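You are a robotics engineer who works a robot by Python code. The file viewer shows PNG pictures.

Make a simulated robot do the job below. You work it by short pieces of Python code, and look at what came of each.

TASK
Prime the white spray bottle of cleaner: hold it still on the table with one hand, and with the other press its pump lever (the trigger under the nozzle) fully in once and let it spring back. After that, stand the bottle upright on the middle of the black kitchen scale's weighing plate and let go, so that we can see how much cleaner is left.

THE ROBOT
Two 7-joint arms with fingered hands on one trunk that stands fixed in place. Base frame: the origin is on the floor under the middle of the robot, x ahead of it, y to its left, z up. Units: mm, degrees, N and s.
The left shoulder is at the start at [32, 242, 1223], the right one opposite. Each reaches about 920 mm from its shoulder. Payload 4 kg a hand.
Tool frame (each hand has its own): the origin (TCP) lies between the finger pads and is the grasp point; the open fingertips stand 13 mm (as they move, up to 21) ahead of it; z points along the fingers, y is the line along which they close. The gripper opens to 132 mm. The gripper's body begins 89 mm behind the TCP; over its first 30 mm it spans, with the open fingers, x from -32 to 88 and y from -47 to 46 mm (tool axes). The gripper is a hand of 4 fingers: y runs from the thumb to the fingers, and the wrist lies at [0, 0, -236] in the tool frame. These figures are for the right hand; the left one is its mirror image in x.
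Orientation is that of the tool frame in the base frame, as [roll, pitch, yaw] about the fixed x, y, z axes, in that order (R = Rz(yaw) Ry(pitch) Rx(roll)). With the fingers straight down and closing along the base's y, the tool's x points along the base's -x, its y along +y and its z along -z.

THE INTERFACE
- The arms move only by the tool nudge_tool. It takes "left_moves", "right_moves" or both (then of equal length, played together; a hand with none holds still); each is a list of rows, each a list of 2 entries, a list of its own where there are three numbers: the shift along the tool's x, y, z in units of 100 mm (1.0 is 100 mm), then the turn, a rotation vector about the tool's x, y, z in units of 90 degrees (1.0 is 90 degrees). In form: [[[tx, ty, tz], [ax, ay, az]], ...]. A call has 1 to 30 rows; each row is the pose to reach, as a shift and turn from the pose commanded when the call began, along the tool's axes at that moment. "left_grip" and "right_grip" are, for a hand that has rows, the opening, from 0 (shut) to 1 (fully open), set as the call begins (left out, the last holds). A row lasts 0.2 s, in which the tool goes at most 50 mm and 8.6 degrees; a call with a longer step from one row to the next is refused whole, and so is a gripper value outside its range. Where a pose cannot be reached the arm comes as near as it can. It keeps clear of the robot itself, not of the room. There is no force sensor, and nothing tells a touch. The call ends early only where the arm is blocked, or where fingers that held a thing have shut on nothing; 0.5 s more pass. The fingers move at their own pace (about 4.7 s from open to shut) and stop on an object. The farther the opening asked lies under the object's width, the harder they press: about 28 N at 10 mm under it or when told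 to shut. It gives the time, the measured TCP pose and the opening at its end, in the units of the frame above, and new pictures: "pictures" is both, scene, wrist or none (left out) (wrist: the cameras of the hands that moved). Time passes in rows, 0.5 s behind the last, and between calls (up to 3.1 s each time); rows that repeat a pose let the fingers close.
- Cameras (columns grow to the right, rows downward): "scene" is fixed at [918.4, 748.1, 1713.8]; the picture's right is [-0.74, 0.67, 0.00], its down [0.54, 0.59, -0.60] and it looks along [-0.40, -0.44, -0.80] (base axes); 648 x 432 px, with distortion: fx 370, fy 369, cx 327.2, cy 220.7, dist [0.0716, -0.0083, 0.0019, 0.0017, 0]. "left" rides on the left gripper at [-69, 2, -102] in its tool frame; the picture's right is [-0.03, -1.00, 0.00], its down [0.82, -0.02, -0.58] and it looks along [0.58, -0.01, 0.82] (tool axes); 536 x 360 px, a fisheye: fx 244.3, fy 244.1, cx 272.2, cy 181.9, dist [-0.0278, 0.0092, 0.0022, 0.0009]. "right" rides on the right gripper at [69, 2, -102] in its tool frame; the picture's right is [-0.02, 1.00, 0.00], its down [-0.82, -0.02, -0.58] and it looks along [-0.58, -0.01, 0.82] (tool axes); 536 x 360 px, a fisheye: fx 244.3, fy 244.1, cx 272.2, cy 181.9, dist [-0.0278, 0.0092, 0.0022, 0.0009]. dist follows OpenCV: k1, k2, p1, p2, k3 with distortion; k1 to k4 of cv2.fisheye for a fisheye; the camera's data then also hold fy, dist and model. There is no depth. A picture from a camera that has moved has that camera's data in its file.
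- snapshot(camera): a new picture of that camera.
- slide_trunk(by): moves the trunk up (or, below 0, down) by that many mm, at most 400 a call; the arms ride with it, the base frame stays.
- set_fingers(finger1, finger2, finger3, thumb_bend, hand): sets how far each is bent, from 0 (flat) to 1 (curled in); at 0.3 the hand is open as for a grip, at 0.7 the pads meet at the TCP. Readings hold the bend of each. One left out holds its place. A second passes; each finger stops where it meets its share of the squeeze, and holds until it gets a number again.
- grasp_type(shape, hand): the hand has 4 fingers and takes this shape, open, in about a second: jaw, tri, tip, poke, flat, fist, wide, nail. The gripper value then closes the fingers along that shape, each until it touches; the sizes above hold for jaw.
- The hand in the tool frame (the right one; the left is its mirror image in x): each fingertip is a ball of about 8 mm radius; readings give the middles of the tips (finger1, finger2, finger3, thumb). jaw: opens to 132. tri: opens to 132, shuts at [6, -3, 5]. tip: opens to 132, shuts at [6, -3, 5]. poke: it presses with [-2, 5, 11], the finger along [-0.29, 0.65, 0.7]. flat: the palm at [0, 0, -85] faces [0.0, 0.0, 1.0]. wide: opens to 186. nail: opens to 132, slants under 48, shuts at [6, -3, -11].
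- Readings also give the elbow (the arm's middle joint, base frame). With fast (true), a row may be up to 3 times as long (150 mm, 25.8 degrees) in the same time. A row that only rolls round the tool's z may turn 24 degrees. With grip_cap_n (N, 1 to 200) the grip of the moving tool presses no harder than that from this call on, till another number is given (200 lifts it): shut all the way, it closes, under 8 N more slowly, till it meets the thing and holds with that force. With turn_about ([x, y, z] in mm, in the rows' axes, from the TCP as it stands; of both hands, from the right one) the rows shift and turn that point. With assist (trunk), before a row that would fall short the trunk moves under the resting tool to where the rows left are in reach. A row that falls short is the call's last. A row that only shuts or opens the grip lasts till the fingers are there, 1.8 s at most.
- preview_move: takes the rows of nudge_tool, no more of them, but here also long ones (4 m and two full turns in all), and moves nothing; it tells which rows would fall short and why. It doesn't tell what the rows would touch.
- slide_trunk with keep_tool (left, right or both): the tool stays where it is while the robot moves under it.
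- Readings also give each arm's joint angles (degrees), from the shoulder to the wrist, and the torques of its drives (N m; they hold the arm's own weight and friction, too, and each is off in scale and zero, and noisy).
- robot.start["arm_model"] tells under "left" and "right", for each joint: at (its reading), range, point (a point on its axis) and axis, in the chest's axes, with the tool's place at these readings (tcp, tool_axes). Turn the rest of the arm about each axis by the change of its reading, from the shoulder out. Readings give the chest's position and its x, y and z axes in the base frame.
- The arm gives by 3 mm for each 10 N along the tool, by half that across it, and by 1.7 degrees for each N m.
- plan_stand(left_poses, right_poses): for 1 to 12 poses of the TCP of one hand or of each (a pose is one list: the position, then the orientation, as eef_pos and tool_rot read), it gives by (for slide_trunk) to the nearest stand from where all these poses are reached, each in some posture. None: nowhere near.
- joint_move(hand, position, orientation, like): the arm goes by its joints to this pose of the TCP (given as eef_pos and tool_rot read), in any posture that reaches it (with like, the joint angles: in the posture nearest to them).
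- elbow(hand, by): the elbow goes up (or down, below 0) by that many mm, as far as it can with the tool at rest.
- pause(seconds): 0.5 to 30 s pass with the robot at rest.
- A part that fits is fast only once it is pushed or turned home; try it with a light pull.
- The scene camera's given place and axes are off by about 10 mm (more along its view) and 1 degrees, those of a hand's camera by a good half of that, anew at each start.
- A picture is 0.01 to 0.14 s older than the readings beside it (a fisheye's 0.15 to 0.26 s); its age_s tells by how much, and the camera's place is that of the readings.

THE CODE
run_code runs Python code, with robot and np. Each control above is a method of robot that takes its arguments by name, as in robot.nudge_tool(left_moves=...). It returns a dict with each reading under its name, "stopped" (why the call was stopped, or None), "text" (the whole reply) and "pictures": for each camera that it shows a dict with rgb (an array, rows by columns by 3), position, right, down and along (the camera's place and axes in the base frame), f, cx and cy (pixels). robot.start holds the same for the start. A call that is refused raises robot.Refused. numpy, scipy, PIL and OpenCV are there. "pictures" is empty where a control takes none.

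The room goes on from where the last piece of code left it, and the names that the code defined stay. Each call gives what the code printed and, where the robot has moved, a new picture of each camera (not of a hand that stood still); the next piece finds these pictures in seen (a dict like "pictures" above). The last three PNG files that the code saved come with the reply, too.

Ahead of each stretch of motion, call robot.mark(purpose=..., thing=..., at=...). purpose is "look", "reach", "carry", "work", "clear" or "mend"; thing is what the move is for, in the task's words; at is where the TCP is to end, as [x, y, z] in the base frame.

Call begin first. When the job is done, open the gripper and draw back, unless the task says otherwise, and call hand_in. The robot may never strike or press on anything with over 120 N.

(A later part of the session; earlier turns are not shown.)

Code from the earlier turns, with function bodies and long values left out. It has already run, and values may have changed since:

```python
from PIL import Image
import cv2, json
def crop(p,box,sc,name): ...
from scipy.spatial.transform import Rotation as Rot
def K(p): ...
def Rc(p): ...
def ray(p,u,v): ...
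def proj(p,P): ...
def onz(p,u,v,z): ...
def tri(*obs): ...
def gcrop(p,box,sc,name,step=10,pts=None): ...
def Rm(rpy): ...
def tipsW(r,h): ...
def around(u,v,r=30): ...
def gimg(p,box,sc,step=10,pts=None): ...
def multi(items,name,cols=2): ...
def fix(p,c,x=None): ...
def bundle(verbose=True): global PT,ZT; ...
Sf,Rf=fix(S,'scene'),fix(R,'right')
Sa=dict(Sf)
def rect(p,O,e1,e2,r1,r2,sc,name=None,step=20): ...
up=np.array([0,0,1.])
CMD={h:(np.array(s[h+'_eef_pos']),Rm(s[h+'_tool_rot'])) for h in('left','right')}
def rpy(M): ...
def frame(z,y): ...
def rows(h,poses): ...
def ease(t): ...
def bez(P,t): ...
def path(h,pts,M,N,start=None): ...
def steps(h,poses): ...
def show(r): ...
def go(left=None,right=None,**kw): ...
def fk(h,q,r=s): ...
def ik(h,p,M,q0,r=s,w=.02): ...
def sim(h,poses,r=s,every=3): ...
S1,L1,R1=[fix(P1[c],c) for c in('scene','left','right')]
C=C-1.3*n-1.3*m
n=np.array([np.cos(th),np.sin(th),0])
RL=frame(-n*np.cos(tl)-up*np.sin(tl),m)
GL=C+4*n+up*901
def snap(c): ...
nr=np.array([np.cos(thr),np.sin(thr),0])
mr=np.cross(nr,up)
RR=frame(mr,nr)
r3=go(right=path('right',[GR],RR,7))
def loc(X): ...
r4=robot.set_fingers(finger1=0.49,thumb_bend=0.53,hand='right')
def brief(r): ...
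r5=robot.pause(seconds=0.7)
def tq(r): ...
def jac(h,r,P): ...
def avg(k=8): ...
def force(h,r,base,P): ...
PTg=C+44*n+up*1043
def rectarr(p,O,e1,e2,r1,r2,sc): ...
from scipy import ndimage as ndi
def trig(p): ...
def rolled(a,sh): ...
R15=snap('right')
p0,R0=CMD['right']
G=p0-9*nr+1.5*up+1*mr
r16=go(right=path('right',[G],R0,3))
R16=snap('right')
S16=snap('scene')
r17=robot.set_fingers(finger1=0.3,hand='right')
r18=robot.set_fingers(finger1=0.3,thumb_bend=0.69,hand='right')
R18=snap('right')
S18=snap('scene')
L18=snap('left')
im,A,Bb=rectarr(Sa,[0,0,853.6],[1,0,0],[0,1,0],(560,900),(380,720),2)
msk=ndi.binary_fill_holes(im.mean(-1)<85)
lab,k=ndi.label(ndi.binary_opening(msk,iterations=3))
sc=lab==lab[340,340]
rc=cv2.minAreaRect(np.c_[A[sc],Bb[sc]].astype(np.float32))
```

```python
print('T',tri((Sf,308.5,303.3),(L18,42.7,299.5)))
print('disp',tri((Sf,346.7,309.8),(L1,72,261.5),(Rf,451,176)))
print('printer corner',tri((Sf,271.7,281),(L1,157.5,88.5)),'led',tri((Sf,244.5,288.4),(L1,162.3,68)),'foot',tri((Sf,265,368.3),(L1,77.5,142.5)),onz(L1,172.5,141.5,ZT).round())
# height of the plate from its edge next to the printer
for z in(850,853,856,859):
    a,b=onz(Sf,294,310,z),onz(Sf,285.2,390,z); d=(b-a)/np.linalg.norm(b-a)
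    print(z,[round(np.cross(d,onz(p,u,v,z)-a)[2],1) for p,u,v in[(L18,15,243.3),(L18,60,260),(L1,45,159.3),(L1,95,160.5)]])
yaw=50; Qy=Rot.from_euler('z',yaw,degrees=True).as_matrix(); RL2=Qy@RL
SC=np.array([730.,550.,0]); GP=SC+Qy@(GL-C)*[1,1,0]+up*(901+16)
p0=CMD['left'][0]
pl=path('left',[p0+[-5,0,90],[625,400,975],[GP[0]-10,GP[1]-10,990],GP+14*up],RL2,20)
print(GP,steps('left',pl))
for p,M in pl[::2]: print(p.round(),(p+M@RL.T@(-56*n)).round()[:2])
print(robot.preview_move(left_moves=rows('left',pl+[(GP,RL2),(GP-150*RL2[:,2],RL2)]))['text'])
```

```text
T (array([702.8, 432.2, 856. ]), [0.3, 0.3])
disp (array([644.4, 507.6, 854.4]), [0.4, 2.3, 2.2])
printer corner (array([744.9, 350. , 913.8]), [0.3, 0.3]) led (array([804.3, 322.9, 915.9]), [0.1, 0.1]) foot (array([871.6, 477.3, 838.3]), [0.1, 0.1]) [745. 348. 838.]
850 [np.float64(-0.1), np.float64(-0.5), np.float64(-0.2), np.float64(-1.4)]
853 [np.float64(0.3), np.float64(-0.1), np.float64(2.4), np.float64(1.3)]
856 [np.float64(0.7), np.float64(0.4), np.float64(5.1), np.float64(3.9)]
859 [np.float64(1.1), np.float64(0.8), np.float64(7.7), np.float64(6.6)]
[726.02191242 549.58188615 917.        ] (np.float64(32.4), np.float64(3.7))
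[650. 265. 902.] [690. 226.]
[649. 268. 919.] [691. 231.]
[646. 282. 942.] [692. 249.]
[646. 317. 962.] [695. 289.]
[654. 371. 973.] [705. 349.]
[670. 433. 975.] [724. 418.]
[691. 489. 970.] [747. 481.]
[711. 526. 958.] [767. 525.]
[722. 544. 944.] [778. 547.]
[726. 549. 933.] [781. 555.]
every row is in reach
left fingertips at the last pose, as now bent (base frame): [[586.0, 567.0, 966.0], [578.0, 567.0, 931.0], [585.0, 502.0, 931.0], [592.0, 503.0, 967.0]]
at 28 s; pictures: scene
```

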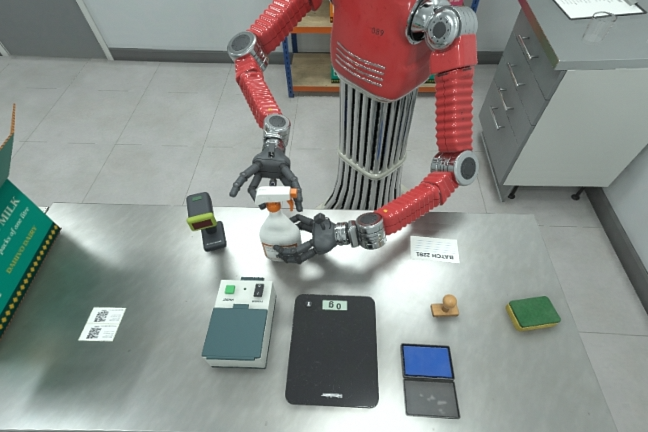

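```python
p0,R0=CMD['right']; G=p0-190*mr+10*up
robot.mark(purpose='clear',thing='white spray bottle',at=G.round().tolist())
r19=go(right=path('right',[p0-80*mr,G],RR,9))
assert r19['stopped'] is None
GP=SC+Qy@(GL-C)*[1,1,0]+up*(901+14.5)
p0=CMD['left'][0]
pl=path('left',[p0+[-5,0,90],[625,400,975],[GP[0]-10,GP[1]-10,990],GP+14*up],RL2,20)
robot.mark(purpose='carry',thing="white spray bottle to the middle of the kitchen scale's plate",at=GP.round().tolist())
r20=go(left=pl,right=[CMD['right']]*20,right_grip=1.0)
S20=snap('scene');L20=snap('left')
gcrop(S20,(270,240,420,420),5,'a.png',pts=proj(S20,[[727,547,853]]))
multi([(L18,(150,0,400,360),2,None,50),(L20,(150,0,400,360),2,None,50)],'b.png')
```

```text
right err [-2.5  1.4  1.9] [-0.1 -0.   0.1]
time: 30.5
left_eef_pos: [650.4, 265.0, 901.7]
left_tool_rot: [179.8, 77.8, 135.9]
left_finger_gap: 50.6
left_shape: jaw
left_bend: [0.55, 0.55, 0.55, 0.54]
left_fingertips: [[-18.0, 32.5, 5.4], [17.0, 32.4, 5.1], [17.2, -32.8, 5.4], [-18.9, -32.3, 3.4]]
left_joint angles: [21.4, 33.8, -11.9, 80.9, -77.8, 42.5, -159.3]
left_joint torques: [15.21, 9.83, 3.43, 5.55, 0.44, -0.09, 0.03]
left_elbow: [152.8, 433.0, 951.7]
right_eef_pos: [527.9, 109.0, 1070.4]
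right_tool_rot: [-134.2, 89.9, -87.1]
right_finger_gap: 68.9
right_shape: fingers
right_bend: [0.3, 0.3, 0.3, 0.69]
right_fingertips: [[17.8, 74.8, 4.5], [-18.5, 73.4, 5.1], [-17.9, -73.9, 5.3], [19.3, -10.0, 5.2]]
right_joint angles: [69.4, 29.4, -91.2, 117.3, -25.8, -41.5, 2.5]
right_joint torques: [16.9, -0.56, 9.35, 3.23, -0.85, 0.13, 0.11]
right_elbow: [330.8, -391.9, 1094.7]
right joints allow a turn about the tool's z of: [220.0, -230.0]
trunk travel left (down, up): [-449.0, 306.0]
chest position: [12.5, -0.0, 1223.6]
chest axes: [[0.9988, 0.0, -0.048], [0.0, 1.0, 0.0], [0.048, 0.0, 0.9988]]
left err [-0.3  0.8  1.2] [-0.   0.1 -0.2]
right err [-2.5  0.4  2.4] [-0.1  0.   0.1]
time: 35.5
left_eef_pos: [725.7, 550.4, 930.7]
left_tool_rot: [-180.0, 77.9, -174.2]
left_finger_gap: 50.6
left_shape: jaw
left_bend: [0.56, 0.55, 0.55, 0.54]
left_fingertips: [[-18.0, 32.5, 5.4], [17.0, 32.4, 5.1], [17.2, -32.8, 5.4], [-18.2, -32.1, 4.7]]
left_joint angles: [26.5, 35.5, -0.9, 69.7, -131.6, 19.2, -105.9]
left_joint torques: [25.95, 15.87, 5.57, 11.22, 0.24, -4.06, 0.07]
left_elbow: [176.7, 447.5, 972.6]
right_eef_pos: [527.9, 108.0, 1070.9]
right_tool_rot: [-142.1, 89.9, -95.0]
right_finger_gap: 131.9
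right_shape: jaw
right_bend: [0.3, 0.3, 0.3, 0.3]
right_fingertips: [[17.8, 74.8, 4.5], [-18.5, 73.4, 5.1], [-17.9, -73.9, 5.3], [18.7, -74.7, 6.1]]
right_joint angles: [69.4, 29.6, -91.2, 117.4, -25.8, -41.4, 2.5]
right_joint torques: [17.72, 0.42, 9.46, 3.69, -0.74, -0.05, 0.02]
right_elbow: [326.4, -390.7, 1095.9]
left joints allow a turn about the tool's z of: [120.0, -360.0]
right joints allow a turn about the tool's z of: [220.0, -230.0]
trunk travel left (down, up): [-449.0, 306.0]
chest position: [14.9, 0.4, 1223.5]
chest axes: [[0.9988, 0.0, -0.049], [0.0, 1.0, -0.0006], [0.049, 0.0006, 0.9988]]
at 36 s; pictures: scene, right, left, a.png, b.png
```

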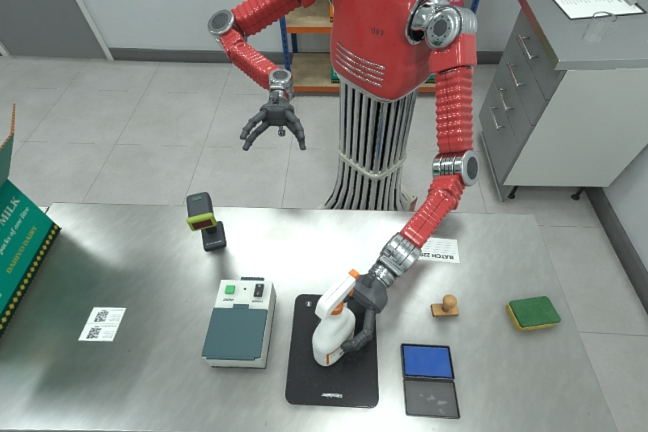

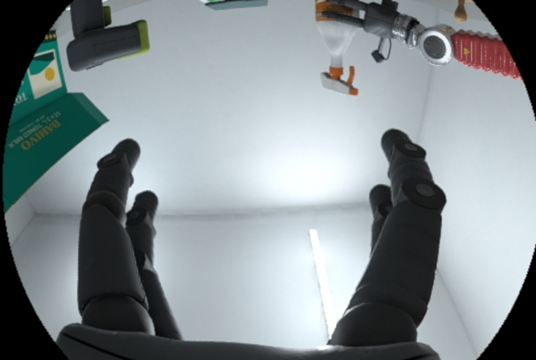

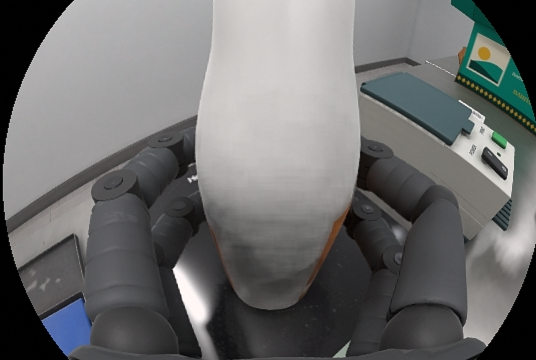

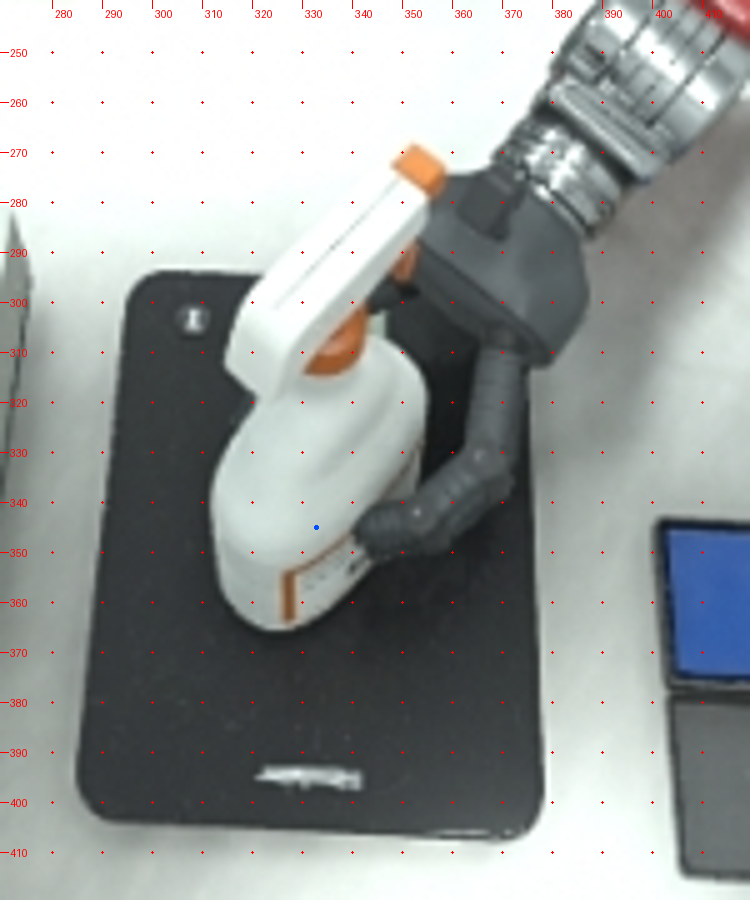

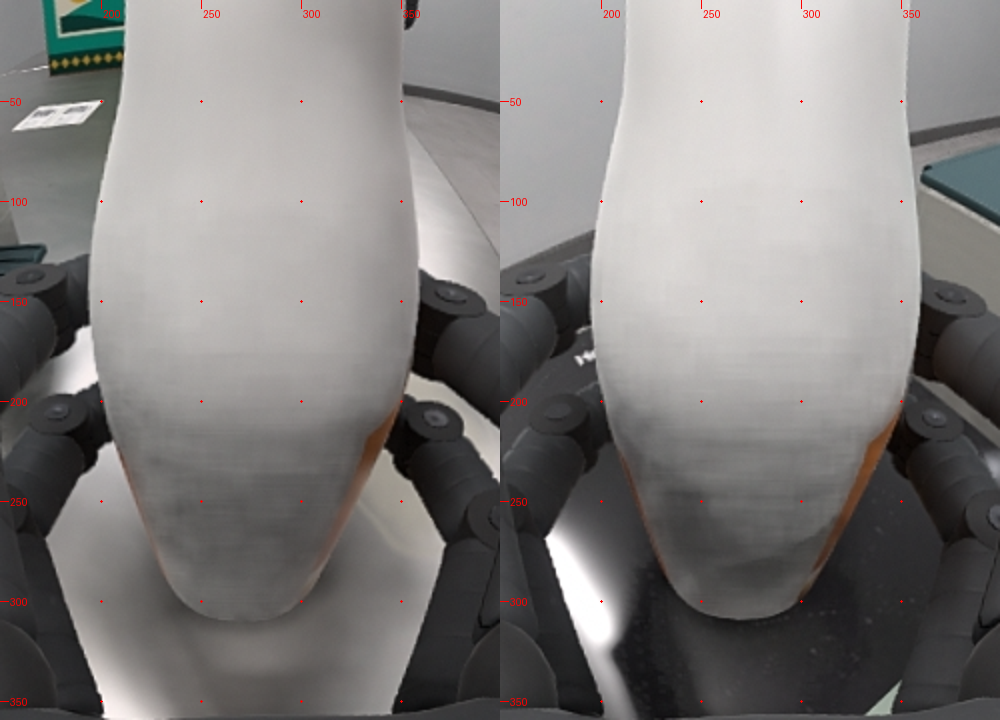

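```python
G=GP-2.5*up
robot.mark(purpose='carry',thing="white spray bottle onto the kitchen scale's plate",at=G.round().tolist())
r21=go(left=path('left',[G],RL2,5))
print(force('left',r21,(r20,),GP))
S21=snap('scene')
gcrop(S21,(270,240,420,420),5,'a.png',pts=proj(S21,[[727,547,853]]))
```

```text
left err [1.2 0.9 5.8] [-0.  -0.  -0.2]
time: 36.8
left_eef_pos: [727.2, 550.5, 918.8]
left_tool_rot: [-179.9, 78.0, -174.1]
left_finger_gap: 50.6
left_shape: jaw
left_bend: [0.55, 0.55, 0.55, 0.54]
left_fingertips: [[-18.0, 32.5, 5.4], [17.0, 32.4, 5.1], [17.2, -32.8, 5.4], [-19.0, -31.8, 4.2]]
left_joint angles: [26.7, 36.0, -3.1, 67.4, -128.7, 16.4, -107.5]
left_joint torques: [19.35, 14.61, 4.01, 6.56, -0.11, -1.59, 0.04]
left_elbow: [180.6, 449.9, 972.6]
right_eef_pos: [527.5, 108.0, 1070.8]
right_tool_rot: [-127.4, 89.7, -80.4]
right_finger_gap: 131.9
right_shape: jaw
right_bend: [0.3, 0.3, 0.3, 0.3]
right_fingertips: [[17.8, 74.8, 4.5], [-18.5, 73.4, 5.1], [-17.9, -73.9, 5.3], [18.7, -74.7, 6.1]]
right_joint angles: [69.4, 29.6, -91.2, 117.5, -25.8, -41.4, 2.4]
right_joint torques: [16.73, -0.27, 9.39, 3.1, -0.84, 0.09, 0.05]
right_elbow: [326.4, -390.7, 1095.9]
left joints allow a turn about the tool's z of: [120.0, -360.0]
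trunk travel left (down, up): [-449.0, 306.0]
chest position: [14.4, -0.3, 1222.2]
chest axes: [[0.9988, 0.0, -0.0483], [0.0, 1.0, 0.0], [0.0483, 0.0, 0.9988]]
(array([ 4.8, -4.1, -9.4]), array([ 3.6,  1. ,  2.5,  1.7, -1.2,  2.9, -0.9]))
at 37 s; pictures: scene, right, left, a.png
```

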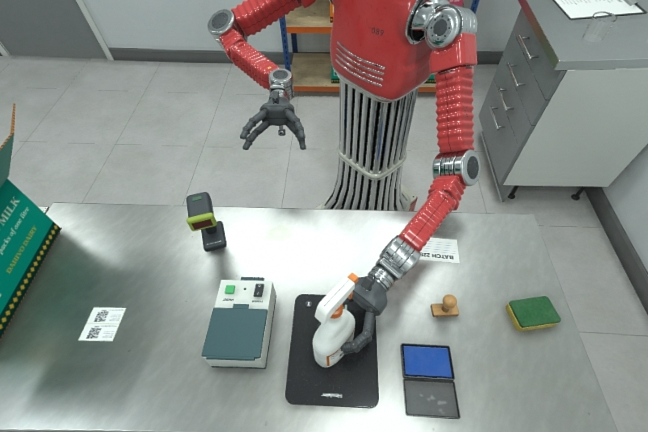

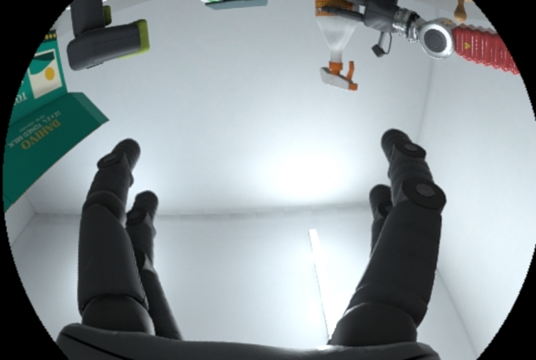

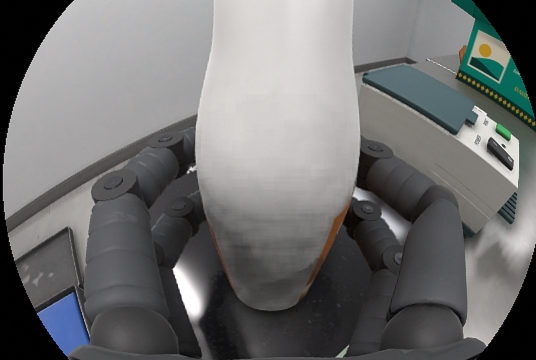

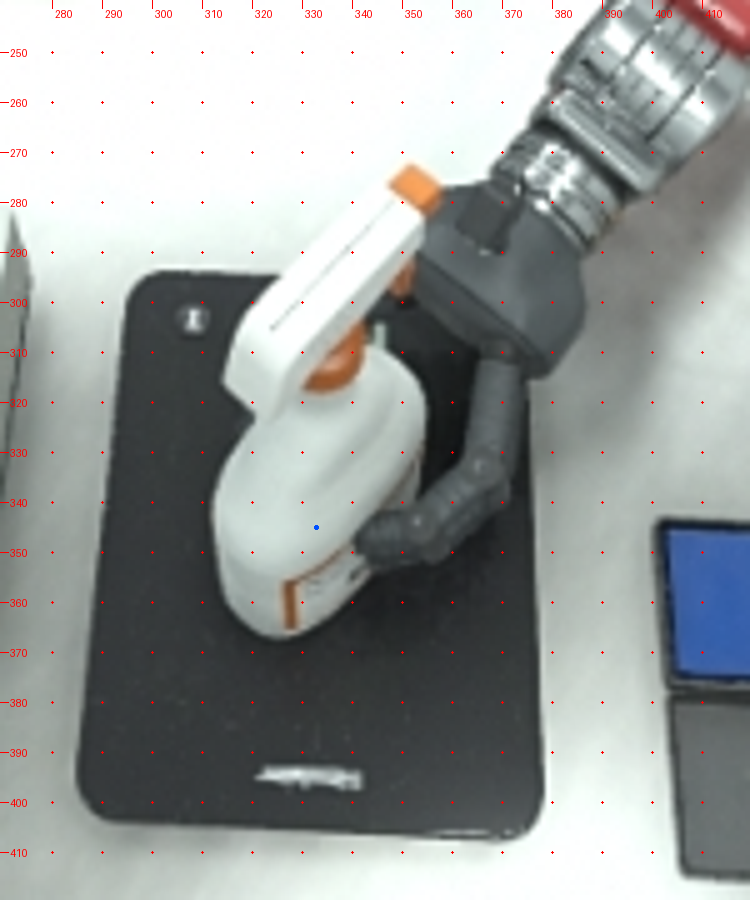

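```python
p0=CMD['left'][0]; G=p0-215*RL2[:,2]+45*up
pl=path('left',[p0-130*RL2[:,2],G],RL2,11)
print(G,steps('left',pl)); pv=robot.preview_move(left_moves=rows('left',pl)); print(pv['text'])
robot.mark(purpose='clear',thing='white spray bottle',at=G.round().tolist())
r22=go(left=[CMD['left']],left_grip=1.0)
if r22['left_finger_gap']>80 and 'every row' in pv['text']:
    r23=go(left=pl)
S23=snap('scene');L23=snap('left')
gcrop(S23,(270,240,420,420),5,'a.png',pts=proj(S23,[[727,547,855]]))
gcrop(L23,(130,0,420,300),3,'b.png',step=50,pts=proj(L23,[[727,547,855]]))
```

```text
[ 516.87223316  527.59936905 1002.70101353] (np.float64(31.1), np.float64(0.0))
every row is in reach
left fingertips at the last pose, as now bent (base frame): [[523.0, 560.0, 1020.0], [515.0, 561.0, 985.0], [522.0, 495.0, 985.0], [529.0, 497.0, 1022.0]]
left err [ 0.2 -0.7  0.8] [ 0.   0.2 -0.4]
time: 39.8
left_eef_pos: [726.2, 548.9, 913.8]
left_tool_rot: [179.7, 77.8, -174.7]
left_finger_gap: 132.1
left_shape: jaw
left_bend: [0.3, 0.3, 0.3, 0.3]
left_fingertips: [[-17.8, 74.2, 5.5], [18.1, 73.8, 5.3], [17.7, -73.8, 4.3], [-19.1, -75.7, 5.8]]
left_joint angles: [26.8, 36.1, -3.9, 66.7, -127.9, 15.6, -108.1]
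left_joint torques: [19.4, 14.41, 3.59, 6.67, 0.16, -1.6, 0.04]
left_elbow: [177.2, 451.7, 974.9]
right_eef_pos: [527.4, 108.1, 1070.8]
right_tool_rot: [-128.3, 89.8, -81.2]
right_finger_gap: 131.9
right_shape: jaw
right_bend: [0.3, 0.3, 0.3, 0.3]
right_fingertips: [[17.8, 74.8, 4.5], [-18.5, 73.4, 5.1], [-17.9, -73.9, 5.3], [18.7, -74.7, 6.1]]
right_joint angles: [69.4, 29.6, -91.2, 117.5, -25.8, -41.4, 2.4]
right_joint torques: [17.51, 0.14, 9.35, 3.65, -0.78, 0.03, 0.04]
right_elbow: [326.4, -390.7, 1095.9]
left joints allow a turn about the tool's z of: [120.0, -360.0]
trunk travel left (down, up): [-449.0, 306.0]
chest position: [14.4, -0.2, 1222.1]
chest axes: [[0.9988, 0.0, -0.0483], [0.0, 1.0, -0.0001], [0.0483, 0.0001, 0.9988]]
left err [-0.2 -0.8  0.4] [ 0.   0.1 -0.1]
time: 42.6
left_eef_pos: [516.7, 526.8, 1003.1]
left_tool_rot: [179.8, 77.9, -174.3]
left_finger_gap: 132.1
left_shape: jaw
left_bend: [0.3, 0.3, 0.3, 0.3]
left_fingertips: [[-17.8, 74.2, 5.5], [18.1, 73.8, 5.3], [17.7, -73.8, 4.3], [-19.1, -75.7, 5.8]]
left_joint angles: [-11.3, 32.2, 30.2, 118.4, -137.7, 37.9, -92.9]
left_joint torques: [7.31, 14.38, 3.69, 5.87, -0.01, -1.66, 0.03]
left_elbow: [-8.6, 442.0, 933.4]
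right_eef_pos: [527.1, 108.1, 1071.1]
right_tool_rot: [-121.5, 89.8, -74.3]
right_finger_gap: 131.9
right_shape: jaw
right_bend: [0.3, 0.3, 0.3, 0.3]
right_fingertips: [[17.8, 74.8, 4.5], [-18.5, 73.4, 5.1], [-17.9, -73.9, 5.3], [18.7, -74.7, 6.1]]
right_joint angles: [69.5, 29.6, -91.2, 117.5, -25.7, -41.5, 2.4]
right_joint torques: [17.09, 0.27, 9.22, 3.41, -0.86, 0.09, 0.06]
right_elbow: [329.3, -388.8, 1095.7]
left joints allow a turn about the tool's z of: [120.0, -350.0]
trunk travel left (down, up): [-449.0, 306.0]
chest position: [12.7, 0.6, 1222.1]
chest axes: [[0.9988, 0.0, -0.0483], [0.0, 1.0, 0.0], [0.0483, 0.0, 0.9988]]
at 43 s; pictures: scene, right, left, a.png, b.png
```

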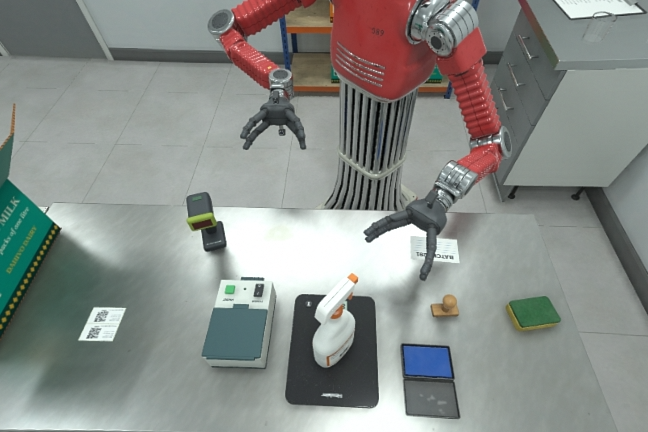

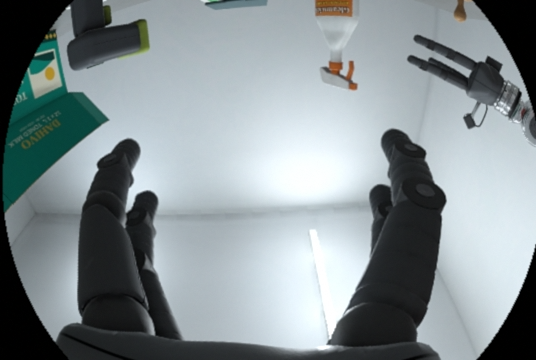

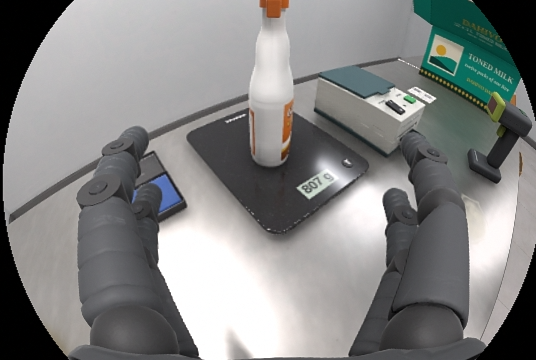

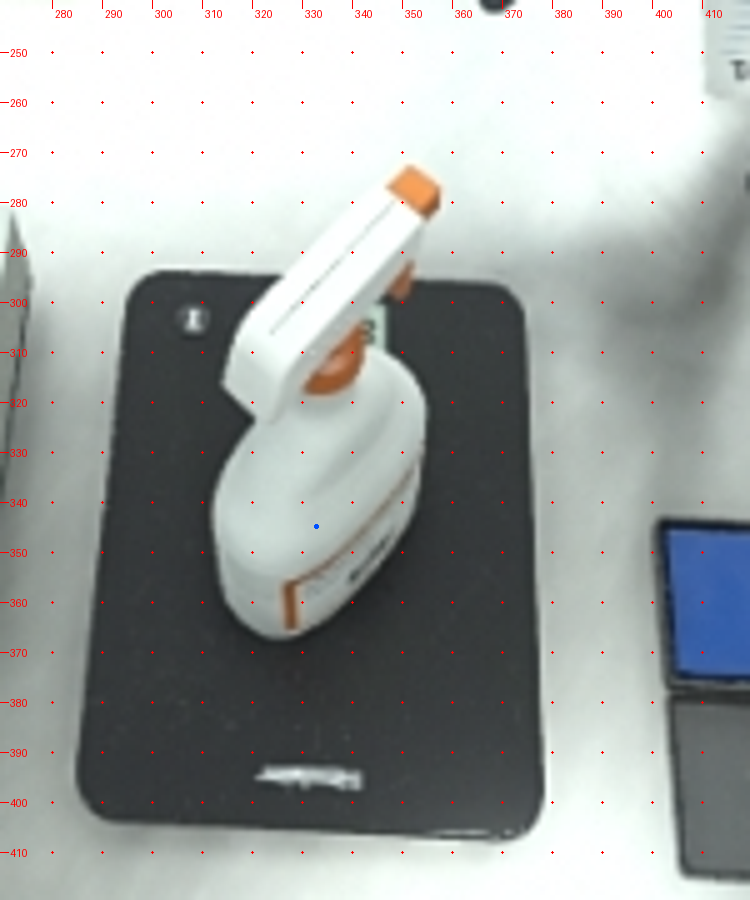

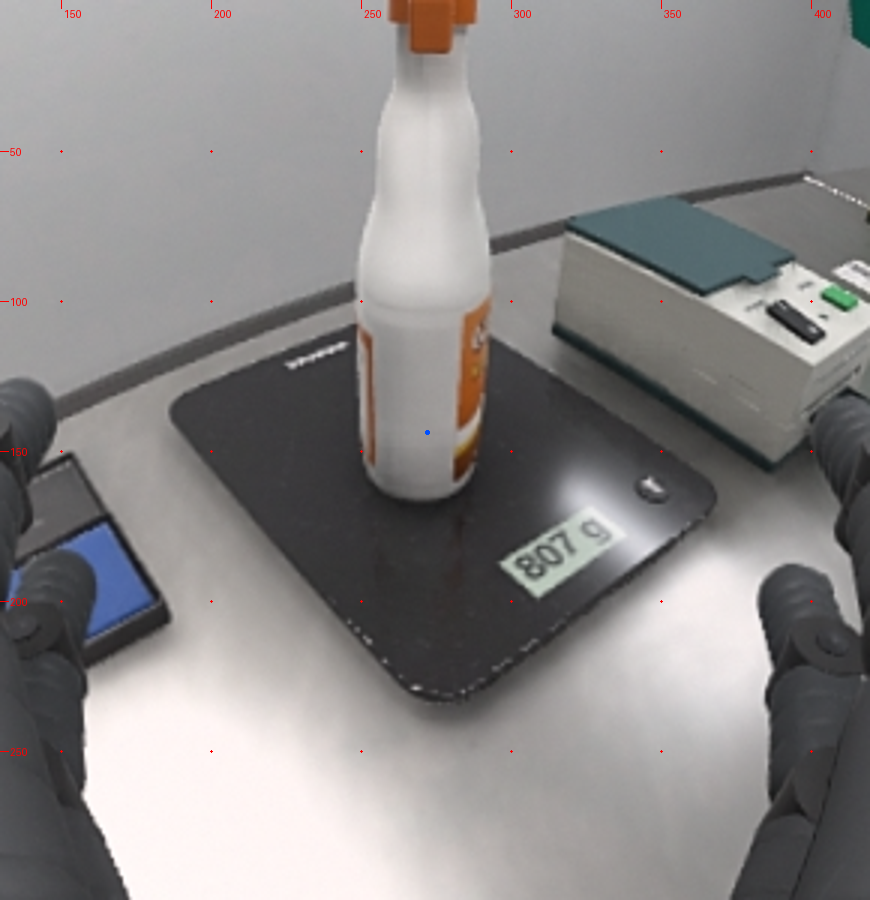

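```python
a=onz(L23,270,166,855); b=onz(S23,319,365,855)
print('base ends',a.round(),b.round(),'centre',((a+b)/2).round(),'plate centre (727,547)')
d=np.abs(cv2.GaussianBlur(S23['rgb'].astype(float),(5,5),0)-cv2.GaussianBlur(Sa['rgb'].astype(float),(5,5),0)).mean(-1)
Image.fromarray(np.clip(d*4,0,255).astype(np.uint8)).save('a.png')
```

```text
base ends [677. 544. 855.] [780. 559. 855.] centre [728. 551. 855.] plate centre (727,547)
at 43 s; pictures: a.png
```

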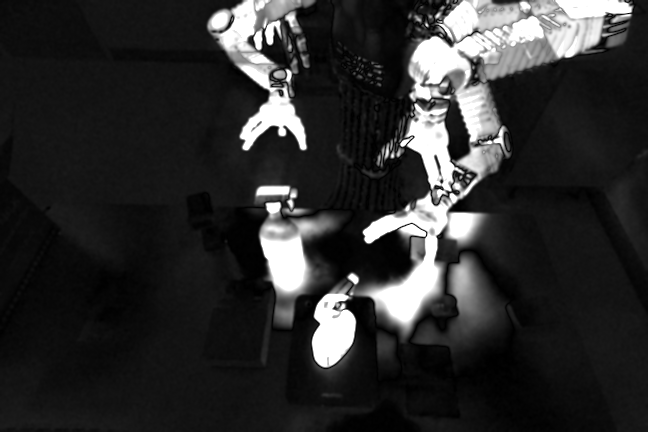

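Request:
hand_in()

```text
Handed in.
```

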